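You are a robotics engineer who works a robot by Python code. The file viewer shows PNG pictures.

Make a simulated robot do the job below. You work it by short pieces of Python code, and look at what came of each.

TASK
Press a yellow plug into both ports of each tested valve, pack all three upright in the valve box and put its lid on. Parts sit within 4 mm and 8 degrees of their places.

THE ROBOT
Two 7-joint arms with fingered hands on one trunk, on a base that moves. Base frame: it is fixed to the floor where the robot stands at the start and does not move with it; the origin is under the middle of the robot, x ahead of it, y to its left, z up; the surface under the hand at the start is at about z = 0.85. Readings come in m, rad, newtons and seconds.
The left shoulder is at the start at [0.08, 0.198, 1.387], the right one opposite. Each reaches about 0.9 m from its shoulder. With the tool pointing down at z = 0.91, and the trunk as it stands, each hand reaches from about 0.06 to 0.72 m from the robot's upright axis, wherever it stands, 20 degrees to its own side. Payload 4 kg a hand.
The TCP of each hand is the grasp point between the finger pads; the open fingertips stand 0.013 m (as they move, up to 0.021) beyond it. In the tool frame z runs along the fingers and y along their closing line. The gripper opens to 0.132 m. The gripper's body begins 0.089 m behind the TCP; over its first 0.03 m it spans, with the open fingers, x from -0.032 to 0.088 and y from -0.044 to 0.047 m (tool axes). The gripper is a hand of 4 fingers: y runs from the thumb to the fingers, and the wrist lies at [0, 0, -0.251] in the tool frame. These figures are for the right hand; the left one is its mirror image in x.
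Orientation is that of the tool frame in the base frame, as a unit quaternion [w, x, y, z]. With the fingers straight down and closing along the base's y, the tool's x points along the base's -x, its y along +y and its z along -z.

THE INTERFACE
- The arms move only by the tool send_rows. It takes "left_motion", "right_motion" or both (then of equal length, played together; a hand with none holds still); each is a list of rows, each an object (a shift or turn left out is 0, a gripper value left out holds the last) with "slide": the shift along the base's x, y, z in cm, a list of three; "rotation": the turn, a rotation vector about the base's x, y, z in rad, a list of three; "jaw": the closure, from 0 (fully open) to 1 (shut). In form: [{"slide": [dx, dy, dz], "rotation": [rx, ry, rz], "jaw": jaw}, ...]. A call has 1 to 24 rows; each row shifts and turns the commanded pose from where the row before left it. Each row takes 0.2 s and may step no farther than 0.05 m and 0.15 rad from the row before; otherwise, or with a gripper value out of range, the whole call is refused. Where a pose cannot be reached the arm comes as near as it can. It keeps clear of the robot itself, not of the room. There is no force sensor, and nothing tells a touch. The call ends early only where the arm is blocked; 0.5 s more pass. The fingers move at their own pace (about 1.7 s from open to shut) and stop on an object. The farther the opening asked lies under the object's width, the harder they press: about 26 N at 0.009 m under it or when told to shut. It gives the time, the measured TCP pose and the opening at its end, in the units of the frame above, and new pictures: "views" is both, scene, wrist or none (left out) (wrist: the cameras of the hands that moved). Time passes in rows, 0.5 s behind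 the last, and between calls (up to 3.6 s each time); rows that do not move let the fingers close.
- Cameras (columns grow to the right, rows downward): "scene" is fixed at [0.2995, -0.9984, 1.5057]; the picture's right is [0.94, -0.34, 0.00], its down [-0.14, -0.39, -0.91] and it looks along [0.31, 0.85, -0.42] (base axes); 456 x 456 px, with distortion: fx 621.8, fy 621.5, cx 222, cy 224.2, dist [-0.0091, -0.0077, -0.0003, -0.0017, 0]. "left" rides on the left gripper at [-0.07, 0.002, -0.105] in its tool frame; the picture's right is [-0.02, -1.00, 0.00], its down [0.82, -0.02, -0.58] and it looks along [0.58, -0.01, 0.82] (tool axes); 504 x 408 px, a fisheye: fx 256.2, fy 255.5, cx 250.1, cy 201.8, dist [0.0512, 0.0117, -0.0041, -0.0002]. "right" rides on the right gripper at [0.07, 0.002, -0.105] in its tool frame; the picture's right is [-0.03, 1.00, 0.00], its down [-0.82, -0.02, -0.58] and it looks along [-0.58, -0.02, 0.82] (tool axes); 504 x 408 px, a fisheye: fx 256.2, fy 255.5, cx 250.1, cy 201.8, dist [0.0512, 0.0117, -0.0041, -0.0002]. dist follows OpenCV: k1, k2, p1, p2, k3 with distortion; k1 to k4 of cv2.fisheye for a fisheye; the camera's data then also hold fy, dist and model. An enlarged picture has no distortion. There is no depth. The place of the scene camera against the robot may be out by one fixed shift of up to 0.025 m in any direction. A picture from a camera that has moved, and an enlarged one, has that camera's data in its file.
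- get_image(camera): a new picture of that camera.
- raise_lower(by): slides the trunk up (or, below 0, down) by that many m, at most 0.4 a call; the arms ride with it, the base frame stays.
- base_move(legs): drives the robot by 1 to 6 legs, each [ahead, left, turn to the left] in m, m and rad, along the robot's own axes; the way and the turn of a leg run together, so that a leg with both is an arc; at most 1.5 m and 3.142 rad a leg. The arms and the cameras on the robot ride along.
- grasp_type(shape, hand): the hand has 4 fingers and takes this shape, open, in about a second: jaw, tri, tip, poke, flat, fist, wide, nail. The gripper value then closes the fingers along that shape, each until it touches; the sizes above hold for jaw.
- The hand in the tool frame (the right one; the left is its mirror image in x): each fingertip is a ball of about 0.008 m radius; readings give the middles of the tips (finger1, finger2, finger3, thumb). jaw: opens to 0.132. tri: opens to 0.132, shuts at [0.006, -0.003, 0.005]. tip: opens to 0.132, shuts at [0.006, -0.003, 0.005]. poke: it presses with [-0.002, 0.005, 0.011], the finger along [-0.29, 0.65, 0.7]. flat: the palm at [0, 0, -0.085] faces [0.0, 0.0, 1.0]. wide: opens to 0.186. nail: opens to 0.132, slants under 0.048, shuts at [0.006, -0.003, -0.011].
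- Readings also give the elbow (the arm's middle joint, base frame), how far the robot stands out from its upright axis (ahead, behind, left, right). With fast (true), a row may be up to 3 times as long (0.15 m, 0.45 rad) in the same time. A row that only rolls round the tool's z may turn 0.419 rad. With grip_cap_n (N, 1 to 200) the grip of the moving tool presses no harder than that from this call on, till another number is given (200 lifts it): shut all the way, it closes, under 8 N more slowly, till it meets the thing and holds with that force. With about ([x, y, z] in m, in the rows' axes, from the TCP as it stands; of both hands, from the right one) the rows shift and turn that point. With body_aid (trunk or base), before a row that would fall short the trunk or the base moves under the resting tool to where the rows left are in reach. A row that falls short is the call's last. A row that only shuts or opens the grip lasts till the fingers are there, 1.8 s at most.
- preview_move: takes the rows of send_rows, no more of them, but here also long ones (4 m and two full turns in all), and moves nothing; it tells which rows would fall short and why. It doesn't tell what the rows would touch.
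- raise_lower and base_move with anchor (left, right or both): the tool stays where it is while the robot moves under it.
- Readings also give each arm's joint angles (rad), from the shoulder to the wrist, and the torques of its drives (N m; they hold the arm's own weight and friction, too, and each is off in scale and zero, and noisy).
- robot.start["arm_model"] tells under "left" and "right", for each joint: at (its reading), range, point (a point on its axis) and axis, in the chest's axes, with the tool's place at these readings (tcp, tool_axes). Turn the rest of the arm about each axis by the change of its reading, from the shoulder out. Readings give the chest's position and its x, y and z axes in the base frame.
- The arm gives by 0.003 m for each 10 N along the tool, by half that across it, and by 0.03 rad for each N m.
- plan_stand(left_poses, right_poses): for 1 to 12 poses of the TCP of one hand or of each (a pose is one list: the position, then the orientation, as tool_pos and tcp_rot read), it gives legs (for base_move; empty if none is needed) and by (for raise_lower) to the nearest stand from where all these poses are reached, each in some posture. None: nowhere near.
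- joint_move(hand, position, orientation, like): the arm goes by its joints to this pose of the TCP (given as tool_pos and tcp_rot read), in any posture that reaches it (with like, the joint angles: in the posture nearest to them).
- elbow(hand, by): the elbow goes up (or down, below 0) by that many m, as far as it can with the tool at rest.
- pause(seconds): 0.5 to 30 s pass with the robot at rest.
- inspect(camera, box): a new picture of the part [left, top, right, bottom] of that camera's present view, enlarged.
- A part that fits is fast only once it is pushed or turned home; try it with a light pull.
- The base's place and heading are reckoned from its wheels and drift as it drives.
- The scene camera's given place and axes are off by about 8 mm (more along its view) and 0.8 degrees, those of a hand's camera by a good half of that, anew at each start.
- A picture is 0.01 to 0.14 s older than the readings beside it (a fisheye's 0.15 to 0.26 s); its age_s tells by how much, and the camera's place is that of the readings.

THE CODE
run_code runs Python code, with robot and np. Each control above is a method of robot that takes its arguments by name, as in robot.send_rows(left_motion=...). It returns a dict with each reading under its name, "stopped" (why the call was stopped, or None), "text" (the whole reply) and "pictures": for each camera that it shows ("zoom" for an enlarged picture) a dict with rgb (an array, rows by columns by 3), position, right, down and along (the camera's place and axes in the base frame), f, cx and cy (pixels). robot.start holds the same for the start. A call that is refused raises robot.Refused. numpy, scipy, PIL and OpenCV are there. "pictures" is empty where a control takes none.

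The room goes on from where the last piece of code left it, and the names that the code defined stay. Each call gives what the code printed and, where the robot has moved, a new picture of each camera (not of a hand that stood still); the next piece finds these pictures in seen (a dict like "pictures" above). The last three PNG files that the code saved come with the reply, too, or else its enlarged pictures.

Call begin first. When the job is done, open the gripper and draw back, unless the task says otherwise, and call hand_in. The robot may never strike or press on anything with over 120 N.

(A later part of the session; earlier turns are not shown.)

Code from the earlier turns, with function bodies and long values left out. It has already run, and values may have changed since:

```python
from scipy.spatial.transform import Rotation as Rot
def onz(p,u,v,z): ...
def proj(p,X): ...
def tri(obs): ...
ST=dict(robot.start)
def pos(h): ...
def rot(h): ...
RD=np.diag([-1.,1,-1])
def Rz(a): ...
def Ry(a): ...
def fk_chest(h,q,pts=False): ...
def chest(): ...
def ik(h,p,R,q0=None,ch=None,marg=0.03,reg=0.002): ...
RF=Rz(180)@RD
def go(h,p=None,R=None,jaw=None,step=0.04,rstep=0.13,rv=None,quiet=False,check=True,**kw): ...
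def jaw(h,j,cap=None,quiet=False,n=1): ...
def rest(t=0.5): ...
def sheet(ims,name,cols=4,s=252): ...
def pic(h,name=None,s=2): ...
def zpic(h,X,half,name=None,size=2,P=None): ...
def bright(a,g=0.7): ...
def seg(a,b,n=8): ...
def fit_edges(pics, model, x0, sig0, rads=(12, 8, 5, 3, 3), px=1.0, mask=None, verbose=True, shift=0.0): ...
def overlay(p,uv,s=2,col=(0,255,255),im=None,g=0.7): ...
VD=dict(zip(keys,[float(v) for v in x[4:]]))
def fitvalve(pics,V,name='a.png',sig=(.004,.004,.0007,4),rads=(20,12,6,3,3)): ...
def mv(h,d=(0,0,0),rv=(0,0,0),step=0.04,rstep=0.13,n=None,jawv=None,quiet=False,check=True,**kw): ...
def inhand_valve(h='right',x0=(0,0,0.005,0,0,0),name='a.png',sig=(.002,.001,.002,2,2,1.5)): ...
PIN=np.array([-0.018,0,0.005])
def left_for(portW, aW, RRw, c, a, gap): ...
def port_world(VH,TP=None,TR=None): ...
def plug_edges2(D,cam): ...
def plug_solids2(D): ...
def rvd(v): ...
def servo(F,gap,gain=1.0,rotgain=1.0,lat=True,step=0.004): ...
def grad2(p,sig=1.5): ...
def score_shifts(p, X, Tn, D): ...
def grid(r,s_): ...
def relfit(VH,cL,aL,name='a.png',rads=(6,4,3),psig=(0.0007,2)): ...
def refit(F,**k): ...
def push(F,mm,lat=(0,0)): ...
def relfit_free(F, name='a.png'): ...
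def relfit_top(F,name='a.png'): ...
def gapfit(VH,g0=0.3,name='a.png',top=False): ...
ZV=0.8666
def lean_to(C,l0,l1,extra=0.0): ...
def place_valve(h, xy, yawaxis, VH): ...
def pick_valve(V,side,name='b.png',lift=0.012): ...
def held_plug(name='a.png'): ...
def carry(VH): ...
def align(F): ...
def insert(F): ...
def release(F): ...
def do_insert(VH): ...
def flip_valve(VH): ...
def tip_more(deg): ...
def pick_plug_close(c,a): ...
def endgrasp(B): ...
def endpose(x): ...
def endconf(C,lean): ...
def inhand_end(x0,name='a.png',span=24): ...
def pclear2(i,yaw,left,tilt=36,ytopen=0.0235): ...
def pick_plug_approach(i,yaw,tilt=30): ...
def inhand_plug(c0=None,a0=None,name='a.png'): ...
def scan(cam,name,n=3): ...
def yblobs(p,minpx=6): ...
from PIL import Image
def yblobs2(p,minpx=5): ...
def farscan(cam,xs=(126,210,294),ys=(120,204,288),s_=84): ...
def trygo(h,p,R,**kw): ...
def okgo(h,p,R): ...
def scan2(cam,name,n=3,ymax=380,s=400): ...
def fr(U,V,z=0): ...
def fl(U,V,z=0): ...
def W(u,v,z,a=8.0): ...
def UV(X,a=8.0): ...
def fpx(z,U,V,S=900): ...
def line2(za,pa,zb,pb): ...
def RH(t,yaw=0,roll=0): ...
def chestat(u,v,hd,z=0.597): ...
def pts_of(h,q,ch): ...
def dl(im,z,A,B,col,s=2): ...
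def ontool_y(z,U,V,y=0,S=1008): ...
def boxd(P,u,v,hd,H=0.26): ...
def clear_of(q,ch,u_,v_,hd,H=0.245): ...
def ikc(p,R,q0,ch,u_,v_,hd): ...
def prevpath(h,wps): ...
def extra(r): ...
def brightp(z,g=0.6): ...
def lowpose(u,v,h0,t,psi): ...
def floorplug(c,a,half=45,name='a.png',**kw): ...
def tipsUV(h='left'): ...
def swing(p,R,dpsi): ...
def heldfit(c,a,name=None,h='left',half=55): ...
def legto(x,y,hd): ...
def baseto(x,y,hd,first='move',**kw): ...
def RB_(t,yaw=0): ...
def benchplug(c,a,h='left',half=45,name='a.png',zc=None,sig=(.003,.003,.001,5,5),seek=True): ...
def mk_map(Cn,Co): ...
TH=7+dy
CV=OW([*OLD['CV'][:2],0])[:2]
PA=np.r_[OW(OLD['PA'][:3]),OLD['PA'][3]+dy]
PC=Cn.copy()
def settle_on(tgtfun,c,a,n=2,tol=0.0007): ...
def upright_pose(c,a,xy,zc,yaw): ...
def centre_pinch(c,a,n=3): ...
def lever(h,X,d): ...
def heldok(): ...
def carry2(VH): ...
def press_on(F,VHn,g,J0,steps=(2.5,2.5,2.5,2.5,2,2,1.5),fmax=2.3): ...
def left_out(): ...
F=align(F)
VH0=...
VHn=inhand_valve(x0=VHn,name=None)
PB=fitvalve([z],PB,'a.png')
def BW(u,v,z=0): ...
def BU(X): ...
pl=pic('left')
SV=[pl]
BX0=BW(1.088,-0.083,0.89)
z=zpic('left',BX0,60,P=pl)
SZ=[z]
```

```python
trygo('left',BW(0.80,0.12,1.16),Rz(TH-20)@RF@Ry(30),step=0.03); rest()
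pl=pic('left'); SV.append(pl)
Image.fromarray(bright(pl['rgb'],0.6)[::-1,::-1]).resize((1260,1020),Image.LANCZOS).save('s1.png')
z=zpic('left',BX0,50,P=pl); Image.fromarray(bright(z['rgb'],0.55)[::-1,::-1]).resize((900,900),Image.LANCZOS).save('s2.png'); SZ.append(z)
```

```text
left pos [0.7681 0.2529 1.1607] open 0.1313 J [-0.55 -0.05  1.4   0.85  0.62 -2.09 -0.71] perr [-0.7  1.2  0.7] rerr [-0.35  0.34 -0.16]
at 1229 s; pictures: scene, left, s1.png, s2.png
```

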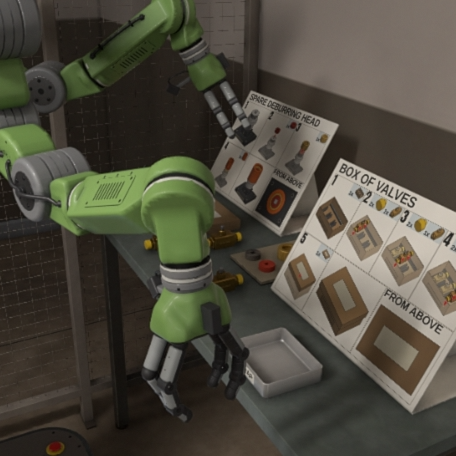

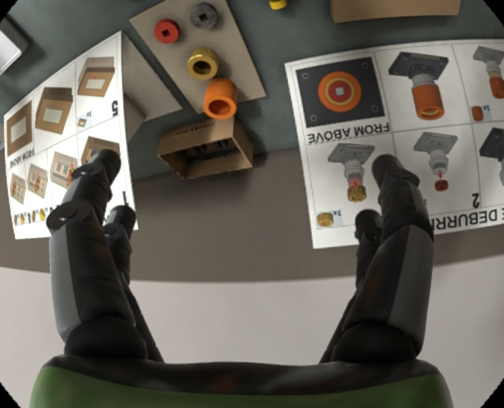

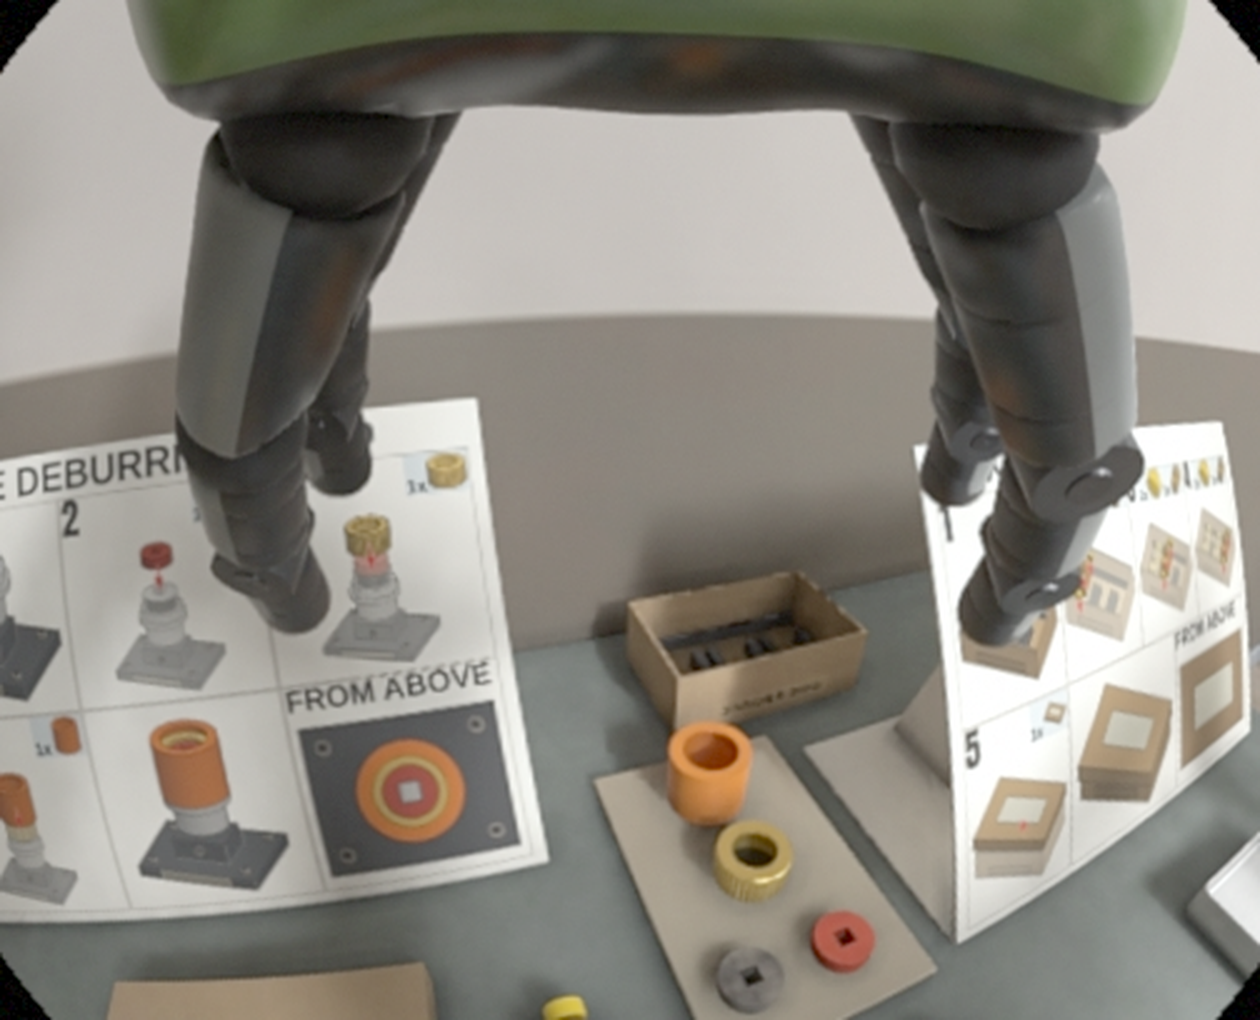

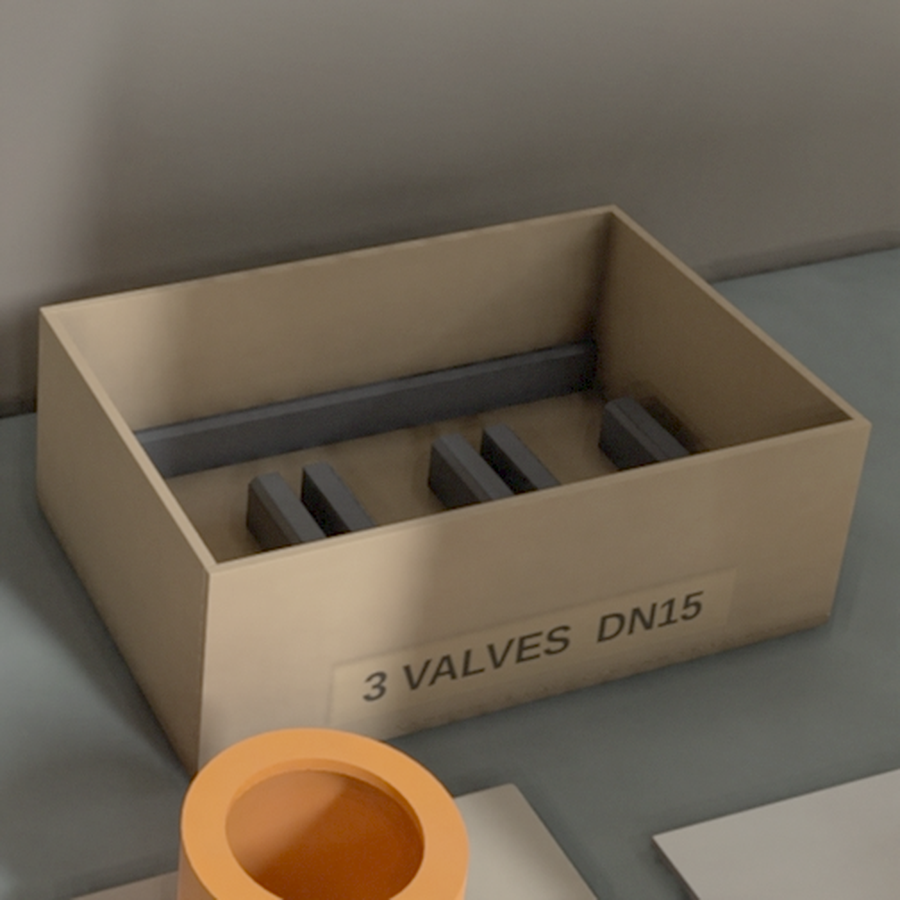

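```python
def t2(a,b):
    X,e=tri([(SZ[0],*fpx(SZ[0],*a)),(SZ[1],*fpx(SZ[1],*b))]); return BU(X),round(e[0]*1000,1)
for n_,a_,b_ in (('BL',(59,292),(40,308)),('BR',(686,247),(615,205)),('FR',(896,472),(870,425)),('FL',(119,545),(209,574)),('FRbot',(847,688),(828,621)),
                 ('rib2 end',(273,479),(267,474)),('rib3 end',(333,475),(317,463)),('rib4',(478,461),(449,436)),('rib5',(528,456),(496,425)),('rib6',(669,444),(622,399)),('sleeve',(140,810),(325,840))): print(n_,t2(a_,b_))
def fp(U,V): return (503.5-U/2.5,407.5-V/2.5)
def t3(a,b):
    X,e=tri([(SV[0],*fp(*a)),(SV[1],*fp(*b))]); return BU(X),round(e[0]*1000,1)
print('b1 top left',t3((893,295),(914,446)),'b2 top right',t3((380,272),(477,398)),'b2 bottom right',t3((411,824),(548,861)))
print('b1 bottom left',BU(onz(SV[1],*fp(959,943),0.852)),'b1 bottom right',BU(onz(SV[1],*fp(1250,733),0.852)))
print('wall/bench line',BU(onz(SZ[1],*fpx(SZ[1],880,250),0.851)),BU(onz(SZ[1],*fpx(SZ[1],10,416),0.851)))
print('stand plate corner',BU(onz(SZ[1],*fpx(SZ[1],654,836),0.855)))
print(BU(PA[:3]),BU(PB[:3]),BU(PC[:3]),BU([*ST['robot x, y, heading'][:2],0]))
```

```text
BL (array([1.1433, 0.0037, 0.907 ]), 0.0)
BR (array([ 1.1433, -0.1744,  0.908 ]), 0.2)
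FR (array([ 1.0295, -0.1748,  0.9086]), 0.1)
FL (array([1.0287, 0.0031, 0.9082]), 0.1)
FRbot (array([ 1.0292, -0.175 ,  0.8463]), 0.4)
rib2 end (array([ 1.1055, -0.0484,  0.8675]), 0.2)
rib3 end (array([ 1.1113, -0.0663,  0.8629]), 0.2)
rib4 (array([ 1.1104, -0.1065,  0.8639]), 0.0)
rib5 (array([ 1.1081, -0.1197,  0.866 ]), 0.2)
rib6 (array([ 1.1068, -0.1596,  0.8671]), 0.3)
sleeve (array([0.956 , 0.0094, 0.9041]), 1.0)
b1 top left (array([ 0.9358, -0.0882,  1.1147]), 0.1) b2 top right (array([1.0973, 0.1262, 1.1119]), 1.2) b2 bottom right (array([0.9413, 0.1264, 0.8482]), 0.1)
b1 bottom left [ 0.7831 -0.0881  0.852 ] b1 bottom right [ 0.7772 -0.5104  0.852 ]
wall/bench line [ 1.1742 -0.3062  0.851 ] [1.1734 0.0017 0.851 ]
stand plate corner [ 0.9745 -0.0846  0.855 ]
[0.7887 0.1454 0.8678] [ 0.6904 -0.0411  0.8676] [0.6641 0.1984 0.8664] [0.2319 0.1913 0.    ]
at 1229 s; pictures: none, as the robot has not moved
```

```python
def axis_for(su,sv,hr): return np.array([su,sv])-(Rz(hr)@[0.076,0.196,0])[:2]
def chestB(au,av,hr,z=1.395): return BW(au,av,z),Rz(TH+hr)
OBS=[]
for u0,z0,u1,z1,va,vb in ((0.781,0.852,0.934,1.117,-0.52,-0.087),(0.938,0.852,1.094,1.115,0.125,0.55)):
    g=np.stack(np.meshgrid(np.linspace(0,1,32),np.linspace(va,vb,44)),-1).reshape(-1,2)
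    OBS.append(np.c_[u0+(u1-u0)*g[:,0],g[:,1],z0+(z1-z0)*g[:,0]])
OBS=np.vstack(OBS)
from scipy.spatial import cKDTree
OBT=cKDTree(OBS)
def arm_clear(q,ch=None,h='left',off=np.zeros(3)):
    ch=chest() if ch is None else ch
    p,R,P_=fk_chest(h,q,True); P_=ch[0]+P_@ch[1].T; p=ch[0]+ch[1]@p; R=ch[1]@R
    S=[(np.linspace(P_[2],P_[3],4),0.075),(np.linspace(P_[3],P_[4],4),0.06),(np.linspace(P_[4],P_[5],9),0.05),(np.linspace(P_[5],p-R[:,2]*0.09,6),0.056),
       (np.array([p+R@[-0.08 if h=='left' else 0.08,0,-0.117]]),0.025)]
    out=[]
    for X,r_ in S:
        Y=X@Rz(TH)-off; out.append(min(OBT.query(Y)[0].min(),1.175-Y[:,0].max())-r_)
    return np.round(out,3)
def neckR(side,tilt):  # near pair holds; side=+1: camera toward +v
    return Rz(TH-90*side)@RF@Ry(tilt)
for su,sv,hr in ((0.62,0.10,-35),(0.62,0.16,-35),(0.66,0.16,-35),(0.66,0.22,-35)):
    ch=chestB(*axis_for(su,sv,hr),hr); print(su,sv,hr,np.round(axis_for(su,sv,hr),3))
    for v_,side in ((-0.031,1),(-0.0855,1),(-0.14,-1)):
        for z_ in (0.893,0.97):
            R=neckR(side,10); q,e=ik('left',BW(1.082,v_,z_)-R@PIN,R,q0=[0.1,0.0,0.8,0.8,0.6,-2.0,-1.5*side],ch=ch)
            print('  ',v_,z_,np.round(q,2),round(e,4),arm_clear(q,ch))
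```

```text
0.62 0.1 -35 [ 0.445 -0.017]
   -0.031 0.893 [ 0.39  0.09  0.75  0.85  0.86 -2.04 -2.22] 0.0 [0.134 0.077 0.043 0.037 0.063]
   -0.031 0.97 [ 0.39  0.05  0.97  0.84  1.02 -2.3  -2.03] 0.0 [0.14  0.083 0.043 0.037 0.049]
   -0.0855 0.893 [ 0.28  0.17  0.71  0.8   0.82 -1.98 -2.14] 0.0 [0.115 0.046 0.027 0.037 0.068]
   -0.0855 0.97 [ 0.28  0.13  0.92  0.8   0.97 -2.24 -1.97] 0.0 [0.121 0.054 0.043 0.037 0.068]
   -0.14 0.893 [ 0.09  0.41  0.59  0.58  0.54 -2.05  1.21] 0.0 [ 0.077 -0.011 -0.017  0.037  0.068]
   -0.14 0.97 [ 0.09  0.35  0.82  0.58  0.7  -2.32  1.35] 0.0 [0.09  0.02  0.027 0.037 0.068]
0.62 0.16 -35 [0.445 0.043]
   -0.031 0.893 [ 0.27  0.18  0.71  0.79  0.81 -1.98 -2.14] 0.0 [0.158 0.099 0.043 0.037 0.063]
   -0.031 0.97 [ 0.27  0.13  0.91  0.8   0.97 -2.24 -1.96] 0.0 [0.162 0.103 0.043 0.037 0.049]
   -0.0855 0.893 [ 0.17  0.29  0.63  0.72  0.77 -1.91 -2.08] 0.0 [0.134 0.064 0.042 0.037 0.068]
   -0.0855 0.97 [ 0.17  0.24  0.84  0.73  0.91 -2.16 -1.91] 0.0 [0.14  0.073 0.043 0.037 0.068]
   -0.14 0.893 [-0.01  0.64  0.39  0.46  0.5  -1.95  1.26] 0.0 [ 0.088  0.005 -0.001  0.037  0.068]
   -0.14 0.97 [-0.01  0.55  0.64  0.49  0.66 -2.24  1.39] 0.0 [0.104 0.035 0.041 0.037 0.068]
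0.66 0.16 -35 [0.485 0.043]
   -0.031 0.893 [ 0.24 -0.01  0.81  0.91  0.85 -2.04 -2.07] 0.0 [0.159 0.102 0.043 0.037 0.063]
   -0.031 0.97 [ 0.24 -0.05  1.04  0.9   1.   -2.29 -1.89] 0.0 [0.162 0.105 0.043 0.037 0.049]
   -0.0855 0.893 [ 0.13  0.1   0.76  0.83  0.8  -1.97 -2.  ] 0.0 [0.135 0.067 0.043 0.037 0.068]
   -0.0855 0.97 [ 0.13  0.06  0.97  0.83  0.95 -2.23 -1.83] 0.0 [0.138 0.073 0.043 0.037 0.068]
   -0.14 0.893 [-0.05  0.41  0.6   0.56  0.56 -2.07  1.35] 0.0 [ 0.082 -0.001 -0.007  0.037  0.068]
   -0.14 0.97 [-0.05  0.34  0.85  0.54  0.72 -2.34  1.49] 0.0 [0.096 0.028 0.034 0.037 0.068]
0.66 0.22 -35 [0.485 0.103]
   -0.031 0.893 [ 0.12  0.11  0.75  0.82  0.8  -1.97 -2.  ] 0.0 [0.183 0.114 0.043 0.037 0.063]
   -0.031 0.97 [ 0.12  0.07  0.96  0.82  0.95 -2.22 -1.83] 0.0 [0.186 0.125 0.043 0.037 0.049]
   -0.0855 0.893 [ 0.03  0.26  0.66  0.73  0.75 -1.89 -1.95] 0.0 [0.154 0.085 0.043 0.037 0.068]
   -0.0855 0.97 [ 0.03  0.21  0.86  0.74  0.89 -2.14 -1.79] 0.0 [0.158 0.092 0.043 0.037 0.068]
   -0.14 0.893 [-0.13  0.7   0.34  0.43  0.5  -1.94  1.38] 0.0 [0.098 0.019 0.013 0.037 0.068]
   -0.14 0.97 [-0.13  0.6   0.62  0.45  0.67 -2.23  1.52] 0.0 [0.115 0.048 0.043 0.037 0.068]
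at 1229 s; pictures: none, as the robot has not moved
```

```python
go('right',[0.61,-0.33,0.99],None,step=0.03)
go('left',BW(0.84,0.02,1.06),Rz(TH-5)@RF@Ry(20),step=0.03)
HR=-38
ax=axis_for(0.29,0.20,HR); print(ax)
baseto(*BW(*ax)[:2],TH+HR,first='turn',anchor='left')
print(BU(pos('left')),ST['left_joint angles'],BU(pos('right')),ST['stands out'],BU([*ST['robot x, y, heading'][:2],0]))
```

```text
right pos [ 0.6094 -0.3274  0.9876] open 0.0500 J [ 1.05 -0.16  1.22  0.82  0.71 -2.17 -0.47] perr [-0.6  2.6 -2.4]
left pos [0.8217 0.159  1.0602] open 0.1313 J [-0.7   0.56  0.86  0.39  0.38 -1.84 -0.41] perr [-3.2 -0.8  0.2] rerr [ 0.85 -0.02 -0.14]
[0.1094 0.0923]
base [0.095, 0.1111] -27.6 [] None
[0.838  0.0235 1.0613] [0.298, 0.089, 1.232, 0.63, 0.545, -1.962, -0.677] [-0.0192 -0.583   0.9879] [0.687, 0.275, 0.474, 0.651] [0.1122 0.0937 0.    ]
at 1241 s; pictures: scene, right, left
```

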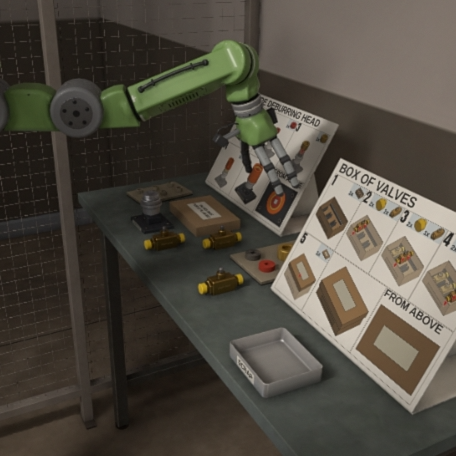

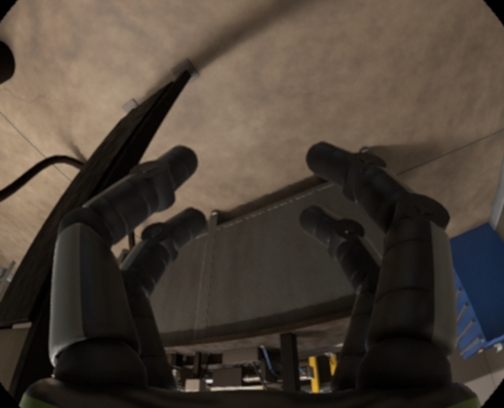

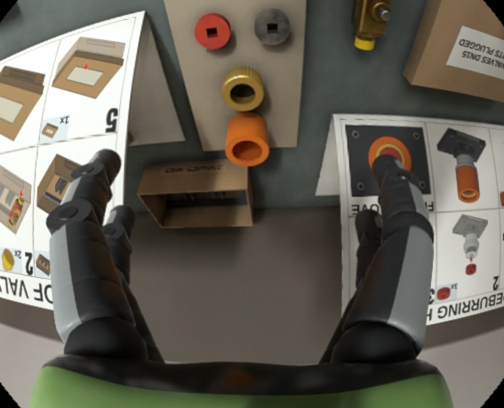

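```python
jaw('left',0.72)
go('left',BW(0.80,0.0,1.02),neckR(1,10),step=0.025,rstep=0.1)
q=np.array(ST['left_joint angles']); print([arm_clear(q,off=np.array([-d,0,0])).min() for d in (0,0.1,0.2,0.28)])
def shiftbase(du,dv,**kw):
    b=ST['robot x, y, heading']; d=BW(du,dv); return baseto(b[0]+d[0],b[1]+d[1],np.degrees(b[2]),**kw)
shiftbase(0.14,0); print(BU(pos('left')))
shiftbase(0.14,-BU(pos('left'))[1]); print(BU(pos('left')))
shiftbase(0.09,0.0,anchor='left'); rest(); print(BU(pos('left')),ST['left_joint angles'],arm_clear(np.array(ST['left_joint angles'])),BU(ST['chest position']))
pl=pic('left'); Image.fromarray(bright(pl['rgb'],0.6)).resize((1008,816),Image.LANCZOS).save('s1.png')
```

```text
jaw 0.72 0.0346 [[-0.018, 0.0214, 0.0038], [0.0173, 0.0216, 0.0041], [0.0176, -0.0222, 0.0039], [-0.0185, -0.0237, 0.0044]]
left pos [0.7885 0.1337 1.0207] open 0.0380 J [ 0.36  0.3   1.01  0.53  0.97 -2.24 -2.  ] perr [-0.3  0.3  0.7] rerr [-0.01 -0.06  0.01]
[np.float64(0.101), np.float64(0.053), np.float64(0.066), np.float64(0.006)]
base [0.2366, 0.1318] -27.8 [] None
[0.944  0.0027 1.0196]
base [0.3717, 0.1577] -28.2 [] None
[ 1.0846 -0.0025  1.0197]
base [0.4617, 0.1706] -28.2 [] None
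[ 1.0814 -0.0027  1.0213] [0.295, -0.162, 1.361, 0.724, 1.052, -2.358, -1.85] [0.208 0.151 0.045 0.038 0.006] [0.4873 0.0907 1.3908]
at 1254 s; pictures: scene, right, left, s1.png
```

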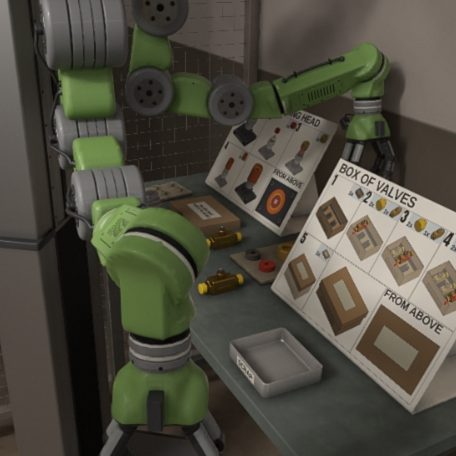

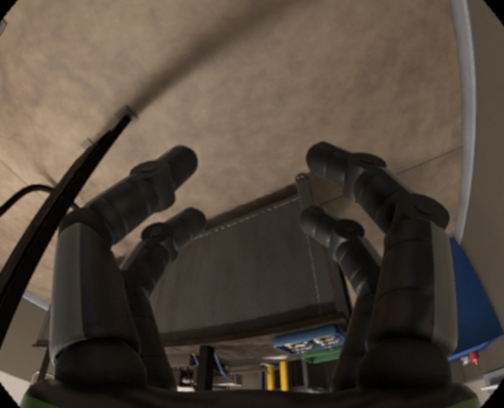

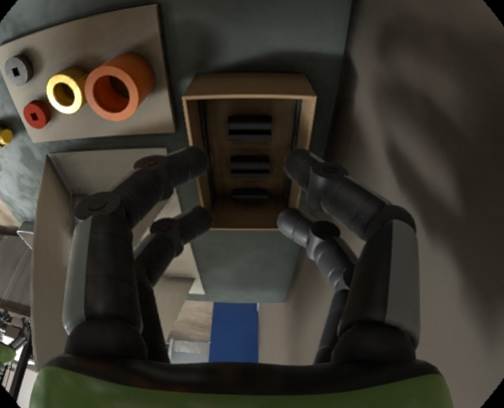

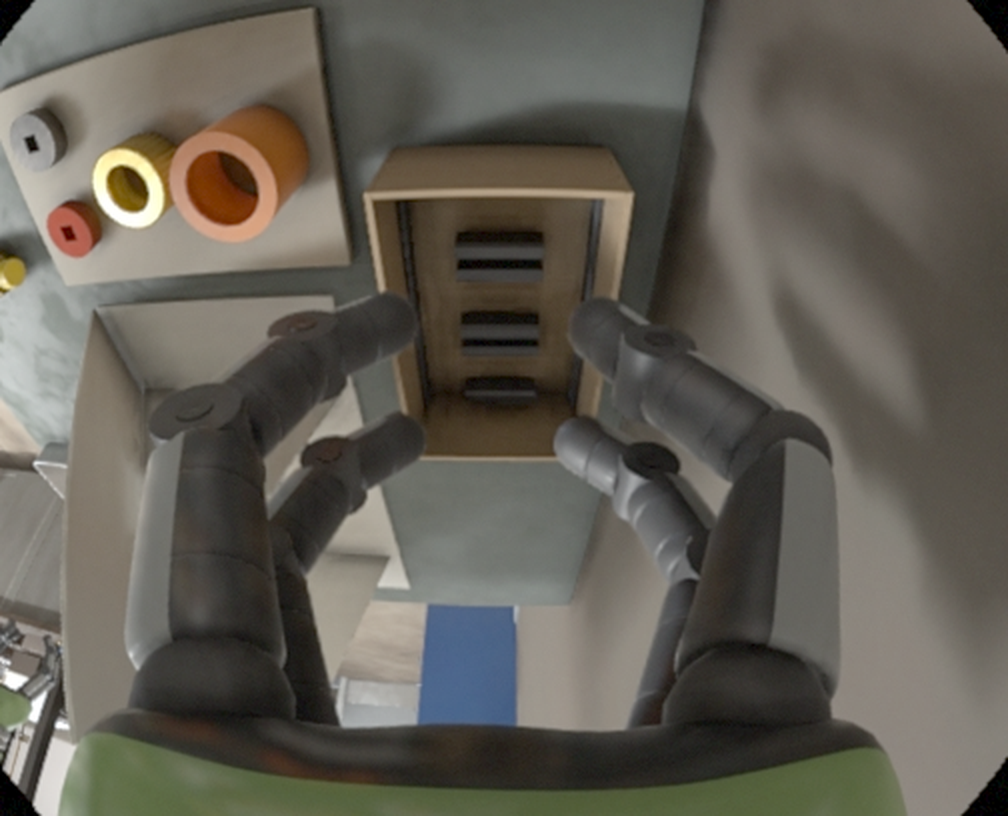

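```python
def safego(p,R,m=0.012,**kw):
    q=np.array(ST['left_joint angles']); p0,R0=pos('left'),rot('left'); R=R0 if R is None else R
    rv=Rot.from_matrix(R@R0.T).as_rotvec(); worst=9
    for s_ in (0.25,0.5,0.75,1):
        q,e=ik('left',p0+(np.array(p)-p0)*s_,Rot.from_rotvec(rv*s_).as_matrix()@R0,q); worst=min(worst,arm_clear(q).min())
    if worst<m: raise RuntimeError(f'clearance {worst} {arm_clear(q)}')
    go('left',p,R,**kw); print('  clear',arm_clear(np.array(ST['left_joint angles'])))
go('left',BW(1.082,-0.03,1.01),neckR(1,5),step=0.015)
BV=[]
for v_,z_,tl in ((-0.06,0.975,0),(-0.125,0.985,-8)):
    safego(BW(1.082,v_,z_),neckR(1,tl),step=0.015,rstep=0.05); rest()
    pl=pic('left'); z=zpic('left',BW(1.082,-0.075,0.88),125,P=pl); BV.append(z)
    Image.fromarray(bright(z['rgb'],0.5)).resize((1008,1008),Image.LANCZOS).save(f's{len(BV)}.png'); print(BU(z['position']),z['rgb'].shape)
```

```text
left pos [1.073  0.152  1.0098] open 0.0380 J [ 0.2  -0.06  1.29  0.66  0.95 -2.34 -1.79] perr [ 1.1  1.1 -0.2] rerr [ 0.13 -0.07 -0.18]
left pos [1.0764 0.1198 0.9751] open 0.0380 J [ 0.1   0.07  1.13  0.6   0.81 -2.25 -1.78] perr [-0.5 -1.5  0.1] rerr [-0.01  0.16  0.06]
  clear [0.159 0.092 0.045 0.039 0.07 ]
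[1.0837 0.0154 1.0837] (504, 504, 3)
left pos [1.0877 0.0566 0.9842] open 0.0380 J [-0.06  0.4   0.92  0.39  0.7  -2.25 -1.64] perr [ 0.  -0.6 -0.8] rerr [ 0.16 -0.18  0.07]
  clear [0.117 0.05  0.047 0.04  0.071]
[ 1.0836 -0.0651  1.1021] (504, 504, 3)
at 1259 s; pictures: scene, left, s1.png, s2.png
```

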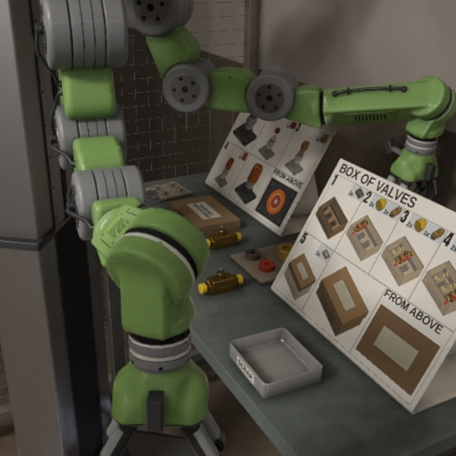

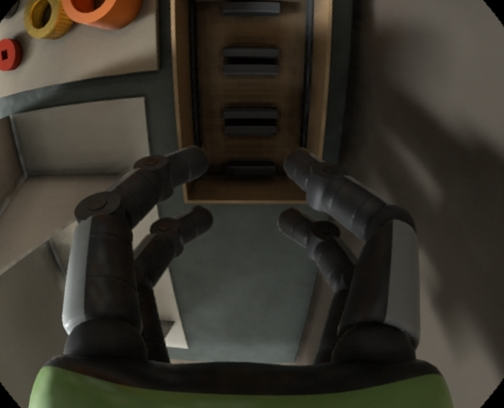

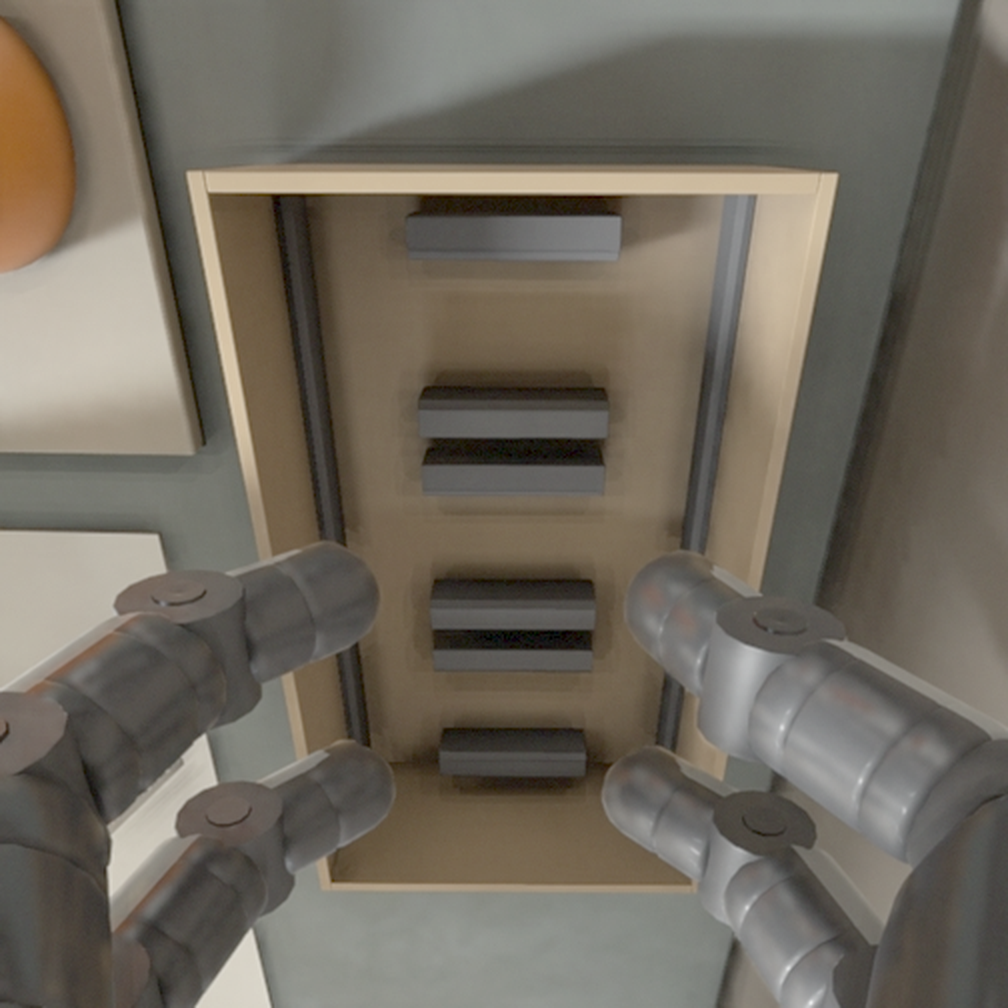

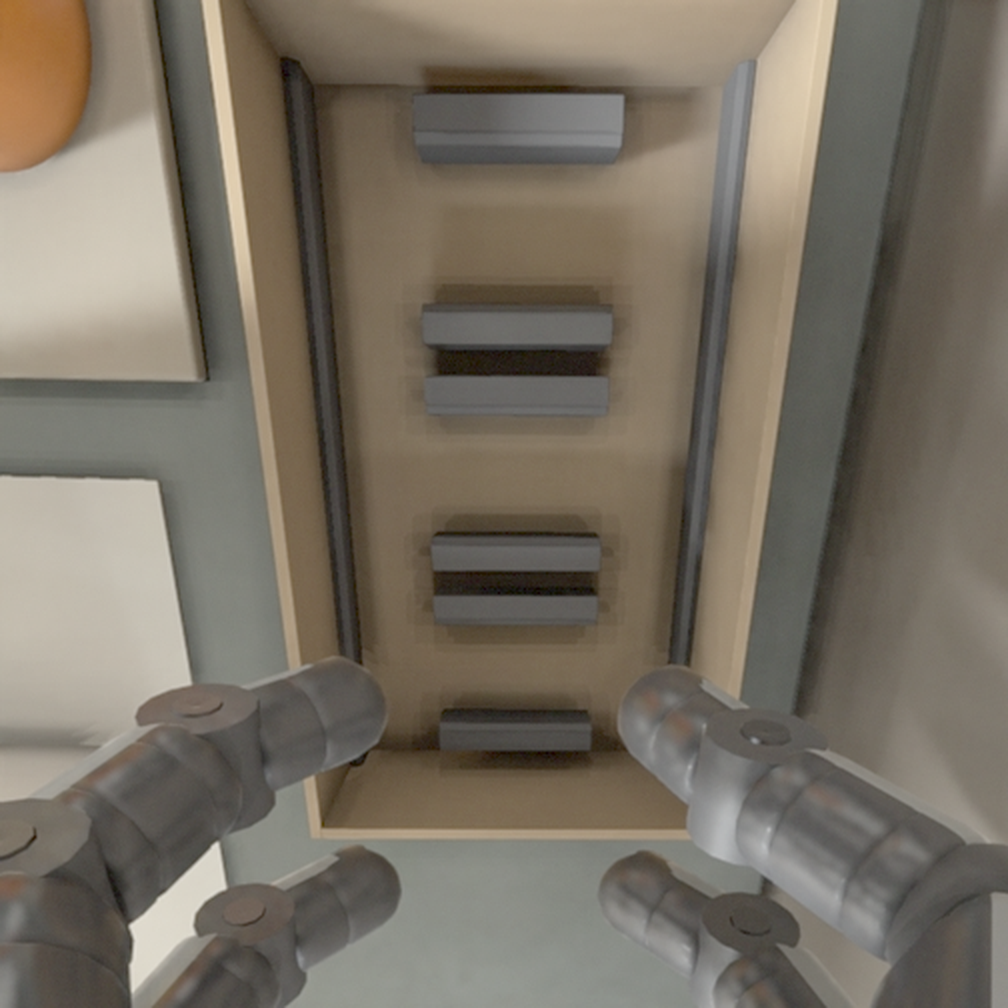

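```python
def upx(U,V,S=1008): return ((U+0.5)*504/S-0.5,(V+0.5)*504/S-0.5)
def t4(a,b):
    X,e=tri([(BV[0],*upx(*a)),(BV[1],*upx(*b))]); return BU(X)
for n_,a_,b_ in (('FR outer',(322,890),(311,838)),('FR inner',(331,883),(322,829)),('rib1 a',(406,215),(413,95)),('rib1 b',(621,215),(625,95)),('rib1 c',(408,251),(415,131)),
   ('rib2 a',(418,404),(423,315)),('rib2 b',(608,404),(613,316)),('rib2 c',(419,437),(424,344)),('rib3 a',(423,464),(425,377)),('rib3 c',(423,493),(426,406)),
   ('rib4 a',(431,600),(432,545)),('rib4 c',(431,630),(433,570)),('rib5 a',(433,647),(434,596)),('rib5 c',(433,670),(435,620)),('rib6 a',(440,752),(440,729)),('rib6 c',(441,776),(441,750))): print(n_,t4(a_,b_))
for zt_ in (0.912,):
    for n_,a_ in (('FL o',(187,172)),('BL o',(837,174)),('FL i',(210,193)),('BL i',(816,194)),('FR o',(322,890))): print(n_,BU(onz(BV[0],*upx(*a_),zt_)))
for n_,a_,z_ in (('floor FL',(315,85),0.854),('floor BL',(723,87),0.854),('strip top F',(282,60),0.868),('strip F2',(298,60),0.868),('strip top B',(755,62),0.868),('strip B2',(738,62),0.868),('rib1 bottom',(422,163),0.854),('rib2 bottom',(431,304),0.854),('rib4 bottom',(438,533),0.854),('rib6 bottom',(446,710),0.854),('floor far',(500,750),0.854)):
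    print(n_,BU(onz(BV[1],*upx(*a_),z_)))
print('wall',BU(onz(BV[1],*upx(850,350),0.851)))
print(VD)
```

```text
FR outer [ 1.0297 -0.1654  0.9128]
FR inner [ 1.0327 -0.1627  0.9124]
rib1 a [1.0589 0.0021 0.8683]
rib1 b [1.1068 0.003  0.8682]
rib1 c [ 1.0592 -0.0047  0.8702]
rib2 a [ 1.0592 -0.0393  0.864 ]
rib2 b [ 1.1079 -0.0384  0.8632]
rib2 c [ 1.0597 -0.046   0.8693]
rib3 a [ 1.06   -0.0532  0.8682]
rib3 c [ 1.0602 -0.0599  0.8712]
rib4 a [ 1.0601 -0.095   0.8629]
rib4 c [ 1.0608 -0.1007  0.8708]
rib5 a [ 1.0606 -0.1086  0.8669]
rib5 c [ 1.0608 -0.1149  0.8698]
rib6 a [ 1.061  -0.1511  0.8631]
rib6 c [ 1.0619 -0.1554  0.8705]
FL o [1.0259 0.0104 0.912 ]
BL o [1.1382 0.0123 0.912 ]
FL i [1.0293 0.0074 0.912 ]
BL i [1.1352 0.0093 0.912 ]
FR o [ 1.029  -0.1663  0.912 ]
floor FL [1.0345 0.0074 0.854 ]
floor BL [1.1322 0.0091 0.854 ]
strip top F [1.0303 0.0074 0.868 ]
strip F2 [1.0339 0.0075 0.868 ]
strip top B [1.136  0.0093 0.868 ]
strip B2 [1.1322 0.0092 0.868 ]
rib1 bottom [ 1.0597 -0.0066  0.854 ]
rib2 bottom [ 1.0611 -0.0357  0.854 ]
rib4 bottom [ 1.0616 -0.0927  0.854 ]
rib6 bottom [ 1.0629 -0.1477  0.854 ]
floor far [ 1.0809 -0.1614  0.854 ]
wall [ 1.1755 -0.0435  0.851 ]
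{'L': 25.098506379209915, 'W': 13.924500624808502, 'H': 15.634337171349248, 'c': 1.3098049474989135, 'hx': 30.54028041237566, 'hr': 15.140827991452962, 'br': 8.896324112735536, 'px': 37.517254390059, 'rr': 5.979154434460969, 'nr': 9.570406315026997, 'nz': 27.352835770264033, 'sr': 4.551894667348756, 'sz': 37.28167505315132}
at 1259 s; pictures: none, as the robot has not moved
```

```python
def fingercaps(p):
    # finger centre lines in the picture's frame
    out=[]
    for t in p['tips']:
        s_=np.sign(t[1]); yt=abs(t[1])
        ch=np.array([[t[0],t[1],t[2]],[t[0],s_*(yt+0.019*min(1,max(0,(0.075-yt)/0.045))),-0.013],[t[0],s_*(0.047+(yt-0.02)*0.45),-0.044],[t[0],s_*0.035,-0.09]])
        for a_,b_ in zip(ch[:-1],ch[1:]): out.append(np.linspace(a_,b_,8))
    return p['TP']+np.vstack(out)@p['TR'].T
def occluded(X,p,S,rad):
    o=p['position']; d=X-o; L=np.linalg.norm(d,axis=1); d/=L[:,None]; w=S-o; t=d@w.T
    dist=np.sqrt(np.maximum((w**2).sum(1)[None]-t**2,0)); return ((dist<rad)&(t<L[:,None]+0.002)&(t>0)).any(1)
def valve_spheres(c,R):
    X=[[x,y,z] for x in np.linspace(-0.02,0.02,6) for y in(-0.006,0.006) for z in(-0.008,0.008)]+[[x,0,0] for x in np.linspace(-0.042,0.042,13)]+[[0,0,z] for z in (0.02,0.028)]
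    return c+np.array(X)@R.T
BD=dict(hu=56.1,hv=88.5,w=3.0,H=61.0,pitch=55.6,r0=16.8,r1=24.0,rl=24.0,rz=19.0,su=51.0,sz=17.0)
def box_edges(D,n=14):
    E=[]
    for hu,hv in ((D['hu'],D['hv']),(D['hu']-D['w'],D['hv']-D['w'])):
        for s_ in(1,-1):
            E.append(seg([-hu+3,s_*hv,D['H']],[hu-3,s_*hv,D['H']],n)); E.append(seg([s_*hu,-hv+3,D['H']],[s_*hu,hv-3,D['H']],int(n*1.5)))
    nr=sum(len(e[0]) for e in E)
    for k in(-1,0,1):
        for s_ in(1,-1):
            for r_ in(D['r0'],D['r1']): E.append(seg([-D['rl']+2,k*D['pitch']+s_*r_,D['rz']],[D['rl']-2,k*D['pitch']+s_*r_,D['rz']],6))
            for e_ in(1,-1): E.append(seg([e_*D['rl'],k*D['pitch']+s_*(D['r0']+1),D['rz']],[e_*D['rl'],k*D['pitch']+s_*(D['r1']-1),D['rz']],2))
    return np.vstack([e[0] for e in E]),np.vstack([e[1] for e in E]),nr
def box_model(keys=(),valves=()):
    def m(x,p,wantvis):
        D=dict(BD); D.update({k:x[4+i] for i,k in enumerate(keys)}); X,Tn,nr=box_edges(D); R=Rz(x[3]); Xw=x[:3]+X@R.T/1000; vis=None
        if wantvis:
            vis=~occluded(Xw,p,fingercaps(p),0.0135)
            for c,Rv in valves: vis&=~occluded(Xw,p,valve_spheres(c,Rv),0.0135)
            cam=R.T@(p['position']-x[:3])*1000; s_=(D['H']-X[:,2])/np.maximum(cam[2]-X[:,2],1e-6); Y=X+(cam-X)*s_[:,None]
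            ins=(abs(Y[:,0])<D['hu']-D['w']-1.5)&(abs(Y[:,1])<D['hv']-D['w']-1.5); ins[:nr]=True; vis&=ins
        return Xw,Tn@R.T,vis
    return m
def tipsof(z): z['tips']=[np.array(t) for t in ST['left_fingertips']]; return z
BVb=[tipsof(brightp(z)) for z in BV]
keys=('hu','hv','H','pitch','r0','r1','rl','rz'); m=box_model(keys)
x0=np.r_[BW(1.0836,-0.0768,0.851),TH+1.0,[BD[k] for k in keys]]
x,sd=fit_edges(BVb,m,x0,np.r_[.002,.002,.0003,1,[1.0]*8],rads=(4,3,2,2))
print(BU(x[:3]),x[3]-TH,dict(zip(keys,np.round(x[4:],2))),np.round(sd[4:],2))
ims=[]
for p in BVb: X,_,vis=m(x,p,True); ims.append(overlay(p,proj(p,X[vis]),col=(255,0,255)))
sheet(ims,'a.png',2,900)
```

```text
n 327 med px 0.25 shifts [0. 0. 0. 0.]
[ 1.0844 -0.0766  0.851 ] 1.0317687469028574 {'hu': np.float64(55.9), 'hv': np.float64(88.04), 'H': np.float64(61.6), 'pitch': np.float64(54.9), 'r0': np.float64(17.14), 'r1': np.float64(24.1), 'rl': np.float64(23.9), 'rz': np.float64(18.35)} [0.08 0.08 0.33 0.08 0.07 0.07 0.12 0.34]
at 1259 s; pictures: a.png
```

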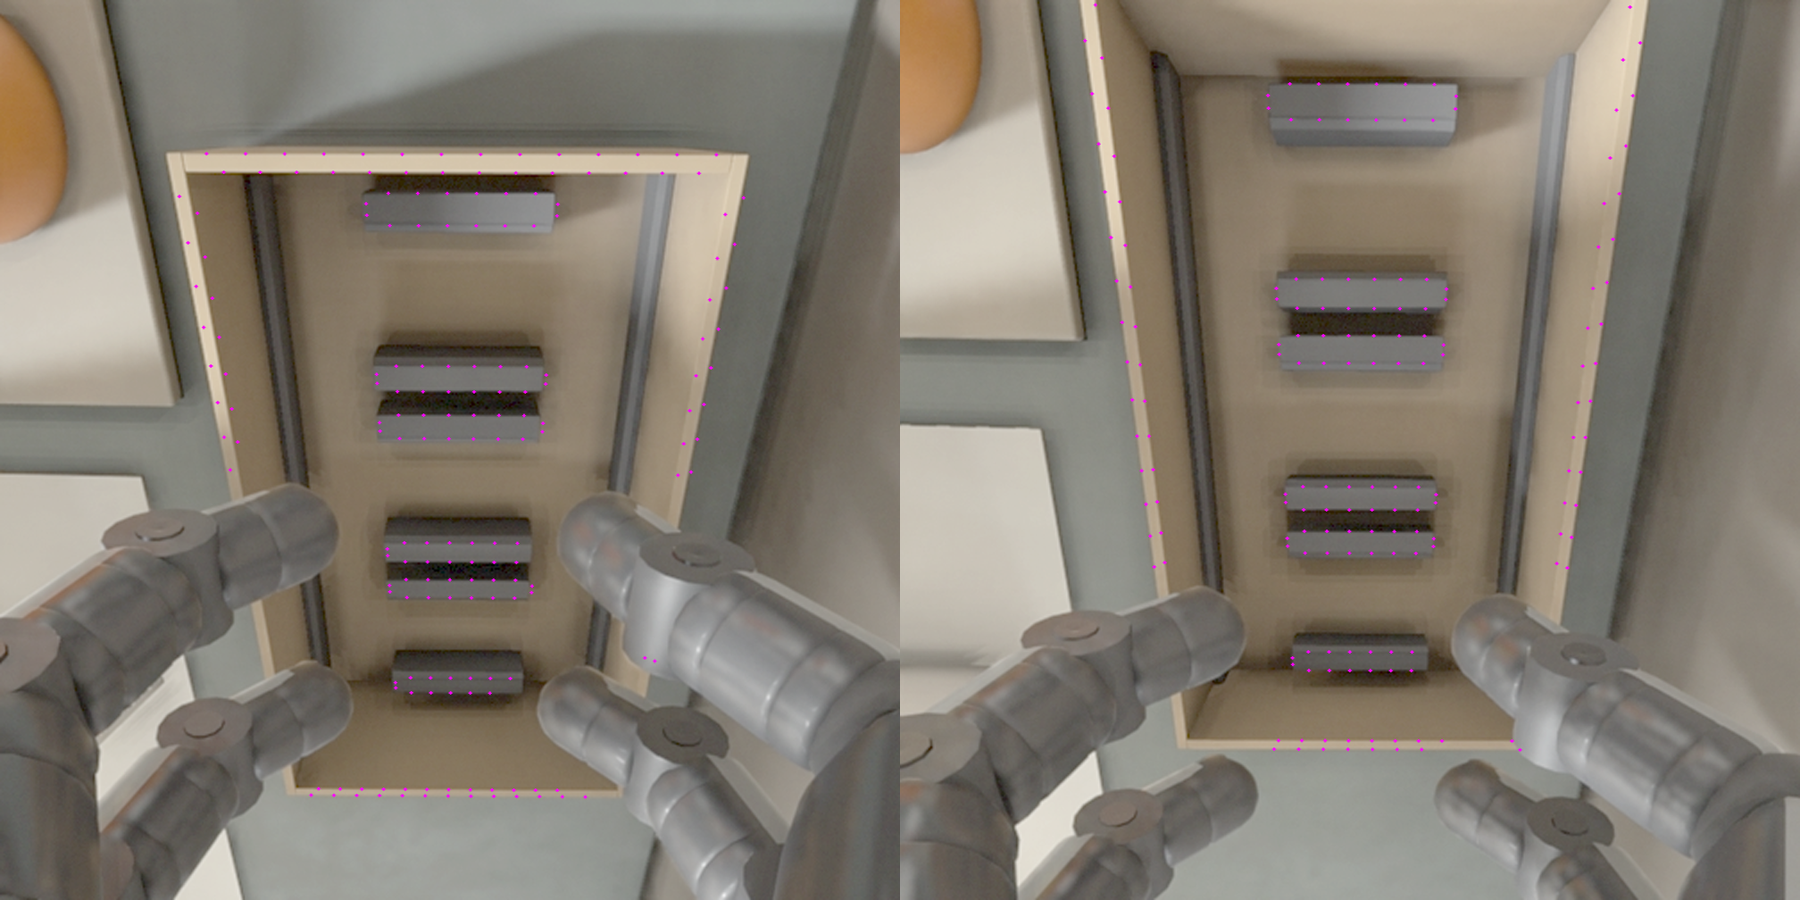

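```python
BD.update(hu=56.0,hv=88.0,H=61.3,pitch=55.0,r0=17.1,r1=24.1,rl=24.0,rz=18.4); BX=x[:4].copy()
safego(BW(1.07,-0.04,0.99),Rz(TH-45)@RF@Ry(2),step=0.02,rstep=0.1)
safego(BW(1.07,0.02,0.975),Rz(TH)@RF,step=0.02,rstep=0.1)
def drive_check(du,dv=0):
    q=np.array(ST['left_joint angles']); c=min(arm_clear(q,off=-np.array([du,dv,0])*s_).min() for s_ in np.linspace(0,1,12)); print('drive clearance',c); return c
if drive_check(-0.37)>0.015: shiftbase(-0.37,0)
print(BU(pos('left')),BU(ST['chest position']))
```

```text
left pos [1.0608 0.1411 0.9902] open 0.0380 J [ 0.13 -0.12  1.39  0.53  0.78 -2.2  -1.05] perr [-0.9  2.1  0.2] rerr [-0.02 -0.16  0.13]
  clear [0.192 0.123 0.065 0.054 0.1  ]
left pos [1.0519 0.1969 0.9746] open 0.0380 J [ 0.24 -0.24  1.52  0.45  0.74 -2.14 -0.41] perr [ 0.2 -1.3 -0.4] rerr [-0.1  -0.12  0.27]
  clear [0.217 0.154 0.058 0.049 0.097]
drive clearance 0.049
base [0.0914, 0.1129] -28.2 [] None
[0.7012 0.0209 0.9736] [0.1161 0.0936 1.3918]
at 1265 s; pictures: scene, right, left
```

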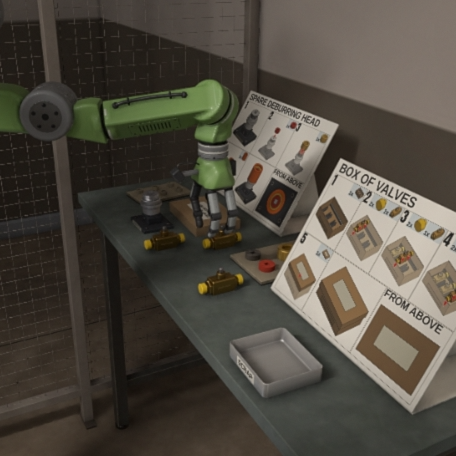

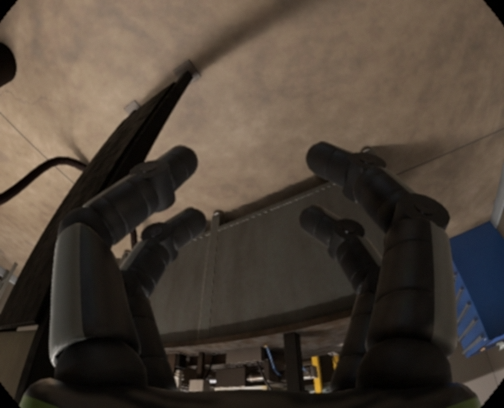

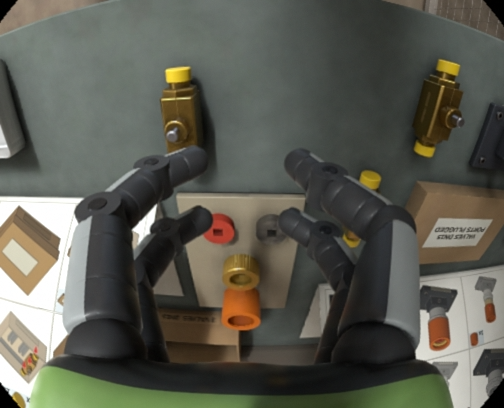

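```python
import inspect as _i
print(VD); print(BD); print(BX, PA,PB,PC, PIN, ZV)
print(RF, RD)
print(pos('left'), BU(pos('left')))
```

```text
{'L': 25.098506379209915, 'W': 13.924500624808502, 'H': 15.634337171349248, 'c': 1.3098049474989135, 'hx': 30.54028041237566, 'hr': 15.140827991452962, 'br': 8.896324112735536, 'px': 37.517254390059, 'rr': 5.979154434460969, 'nr': 9.570406315026997, 'nz': 27.352835770264033, 'sr': 4.551894667348756, 'sz': 37.28167505315132}
{'hu': 56.0, 'hv': 88.0, 'w': 3.0, 'H': 61.3, 'pitch': 55.0, 'r0': 17.1, 'r1': 24.1, 'rl': 24.0, 'rz': 18.4, 'su': 51.0, 'sz': 17.0}
[ 1.082   0.1053  0.851  10.6318] [  0.7534   0.2749   0.8678 190.0813] [  0.6875   0.0746   0.8676 189.7814] [  0.6217   0.3063   0.8664 189.2036] [-0.018  0.     0.005] 0.8666
[[ 1. -0.  0.]
 [-0. -1.  0.]
 [ 0.  0. -1.]] [[-1.  0.  0.]
 [ 0.  1.  0.]
 [ 0.  0. -1.]]
[0.6879 0.1375 0.9736] [0.7012 0.0209 0.9736]
at 1265 s; pictures: none, as the robot has not moved
```

```python
import dis
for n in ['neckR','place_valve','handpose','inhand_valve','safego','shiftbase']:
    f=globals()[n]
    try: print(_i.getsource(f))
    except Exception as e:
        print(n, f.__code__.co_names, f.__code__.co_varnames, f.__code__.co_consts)
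p=pic('scene','s.png'); p2=pic('left','l.png')
```

```text
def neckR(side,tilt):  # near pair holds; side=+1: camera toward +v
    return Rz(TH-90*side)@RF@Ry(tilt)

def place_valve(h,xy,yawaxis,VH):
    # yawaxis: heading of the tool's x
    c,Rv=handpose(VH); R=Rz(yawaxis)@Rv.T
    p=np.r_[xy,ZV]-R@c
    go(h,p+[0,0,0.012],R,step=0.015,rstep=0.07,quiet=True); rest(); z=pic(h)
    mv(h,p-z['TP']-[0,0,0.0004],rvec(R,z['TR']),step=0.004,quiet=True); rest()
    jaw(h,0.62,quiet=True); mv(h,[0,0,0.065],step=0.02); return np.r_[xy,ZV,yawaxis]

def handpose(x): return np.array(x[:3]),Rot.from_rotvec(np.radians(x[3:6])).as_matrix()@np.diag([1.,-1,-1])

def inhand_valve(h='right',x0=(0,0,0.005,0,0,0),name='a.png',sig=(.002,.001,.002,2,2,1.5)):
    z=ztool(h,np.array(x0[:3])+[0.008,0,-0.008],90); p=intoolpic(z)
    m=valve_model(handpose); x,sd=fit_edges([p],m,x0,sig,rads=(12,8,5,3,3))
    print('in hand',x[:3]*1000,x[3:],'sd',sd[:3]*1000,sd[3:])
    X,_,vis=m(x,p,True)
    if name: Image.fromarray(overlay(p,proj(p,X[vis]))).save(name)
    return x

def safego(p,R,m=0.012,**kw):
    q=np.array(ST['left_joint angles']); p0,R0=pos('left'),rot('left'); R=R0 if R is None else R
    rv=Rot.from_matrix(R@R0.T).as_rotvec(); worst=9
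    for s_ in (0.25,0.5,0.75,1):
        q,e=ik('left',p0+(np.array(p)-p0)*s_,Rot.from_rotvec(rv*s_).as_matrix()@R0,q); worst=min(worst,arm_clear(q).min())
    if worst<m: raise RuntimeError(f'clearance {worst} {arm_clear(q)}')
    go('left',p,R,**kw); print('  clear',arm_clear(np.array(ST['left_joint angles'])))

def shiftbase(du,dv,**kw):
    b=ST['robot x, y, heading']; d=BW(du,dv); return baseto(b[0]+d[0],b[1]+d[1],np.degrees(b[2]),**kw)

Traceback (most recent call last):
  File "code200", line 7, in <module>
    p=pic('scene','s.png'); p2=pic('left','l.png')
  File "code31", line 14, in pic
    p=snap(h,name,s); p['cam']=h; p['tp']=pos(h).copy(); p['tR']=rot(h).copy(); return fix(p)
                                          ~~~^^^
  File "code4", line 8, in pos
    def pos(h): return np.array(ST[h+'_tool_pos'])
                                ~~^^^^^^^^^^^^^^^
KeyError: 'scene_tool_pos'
at 1265 s; pictures: s.png
```

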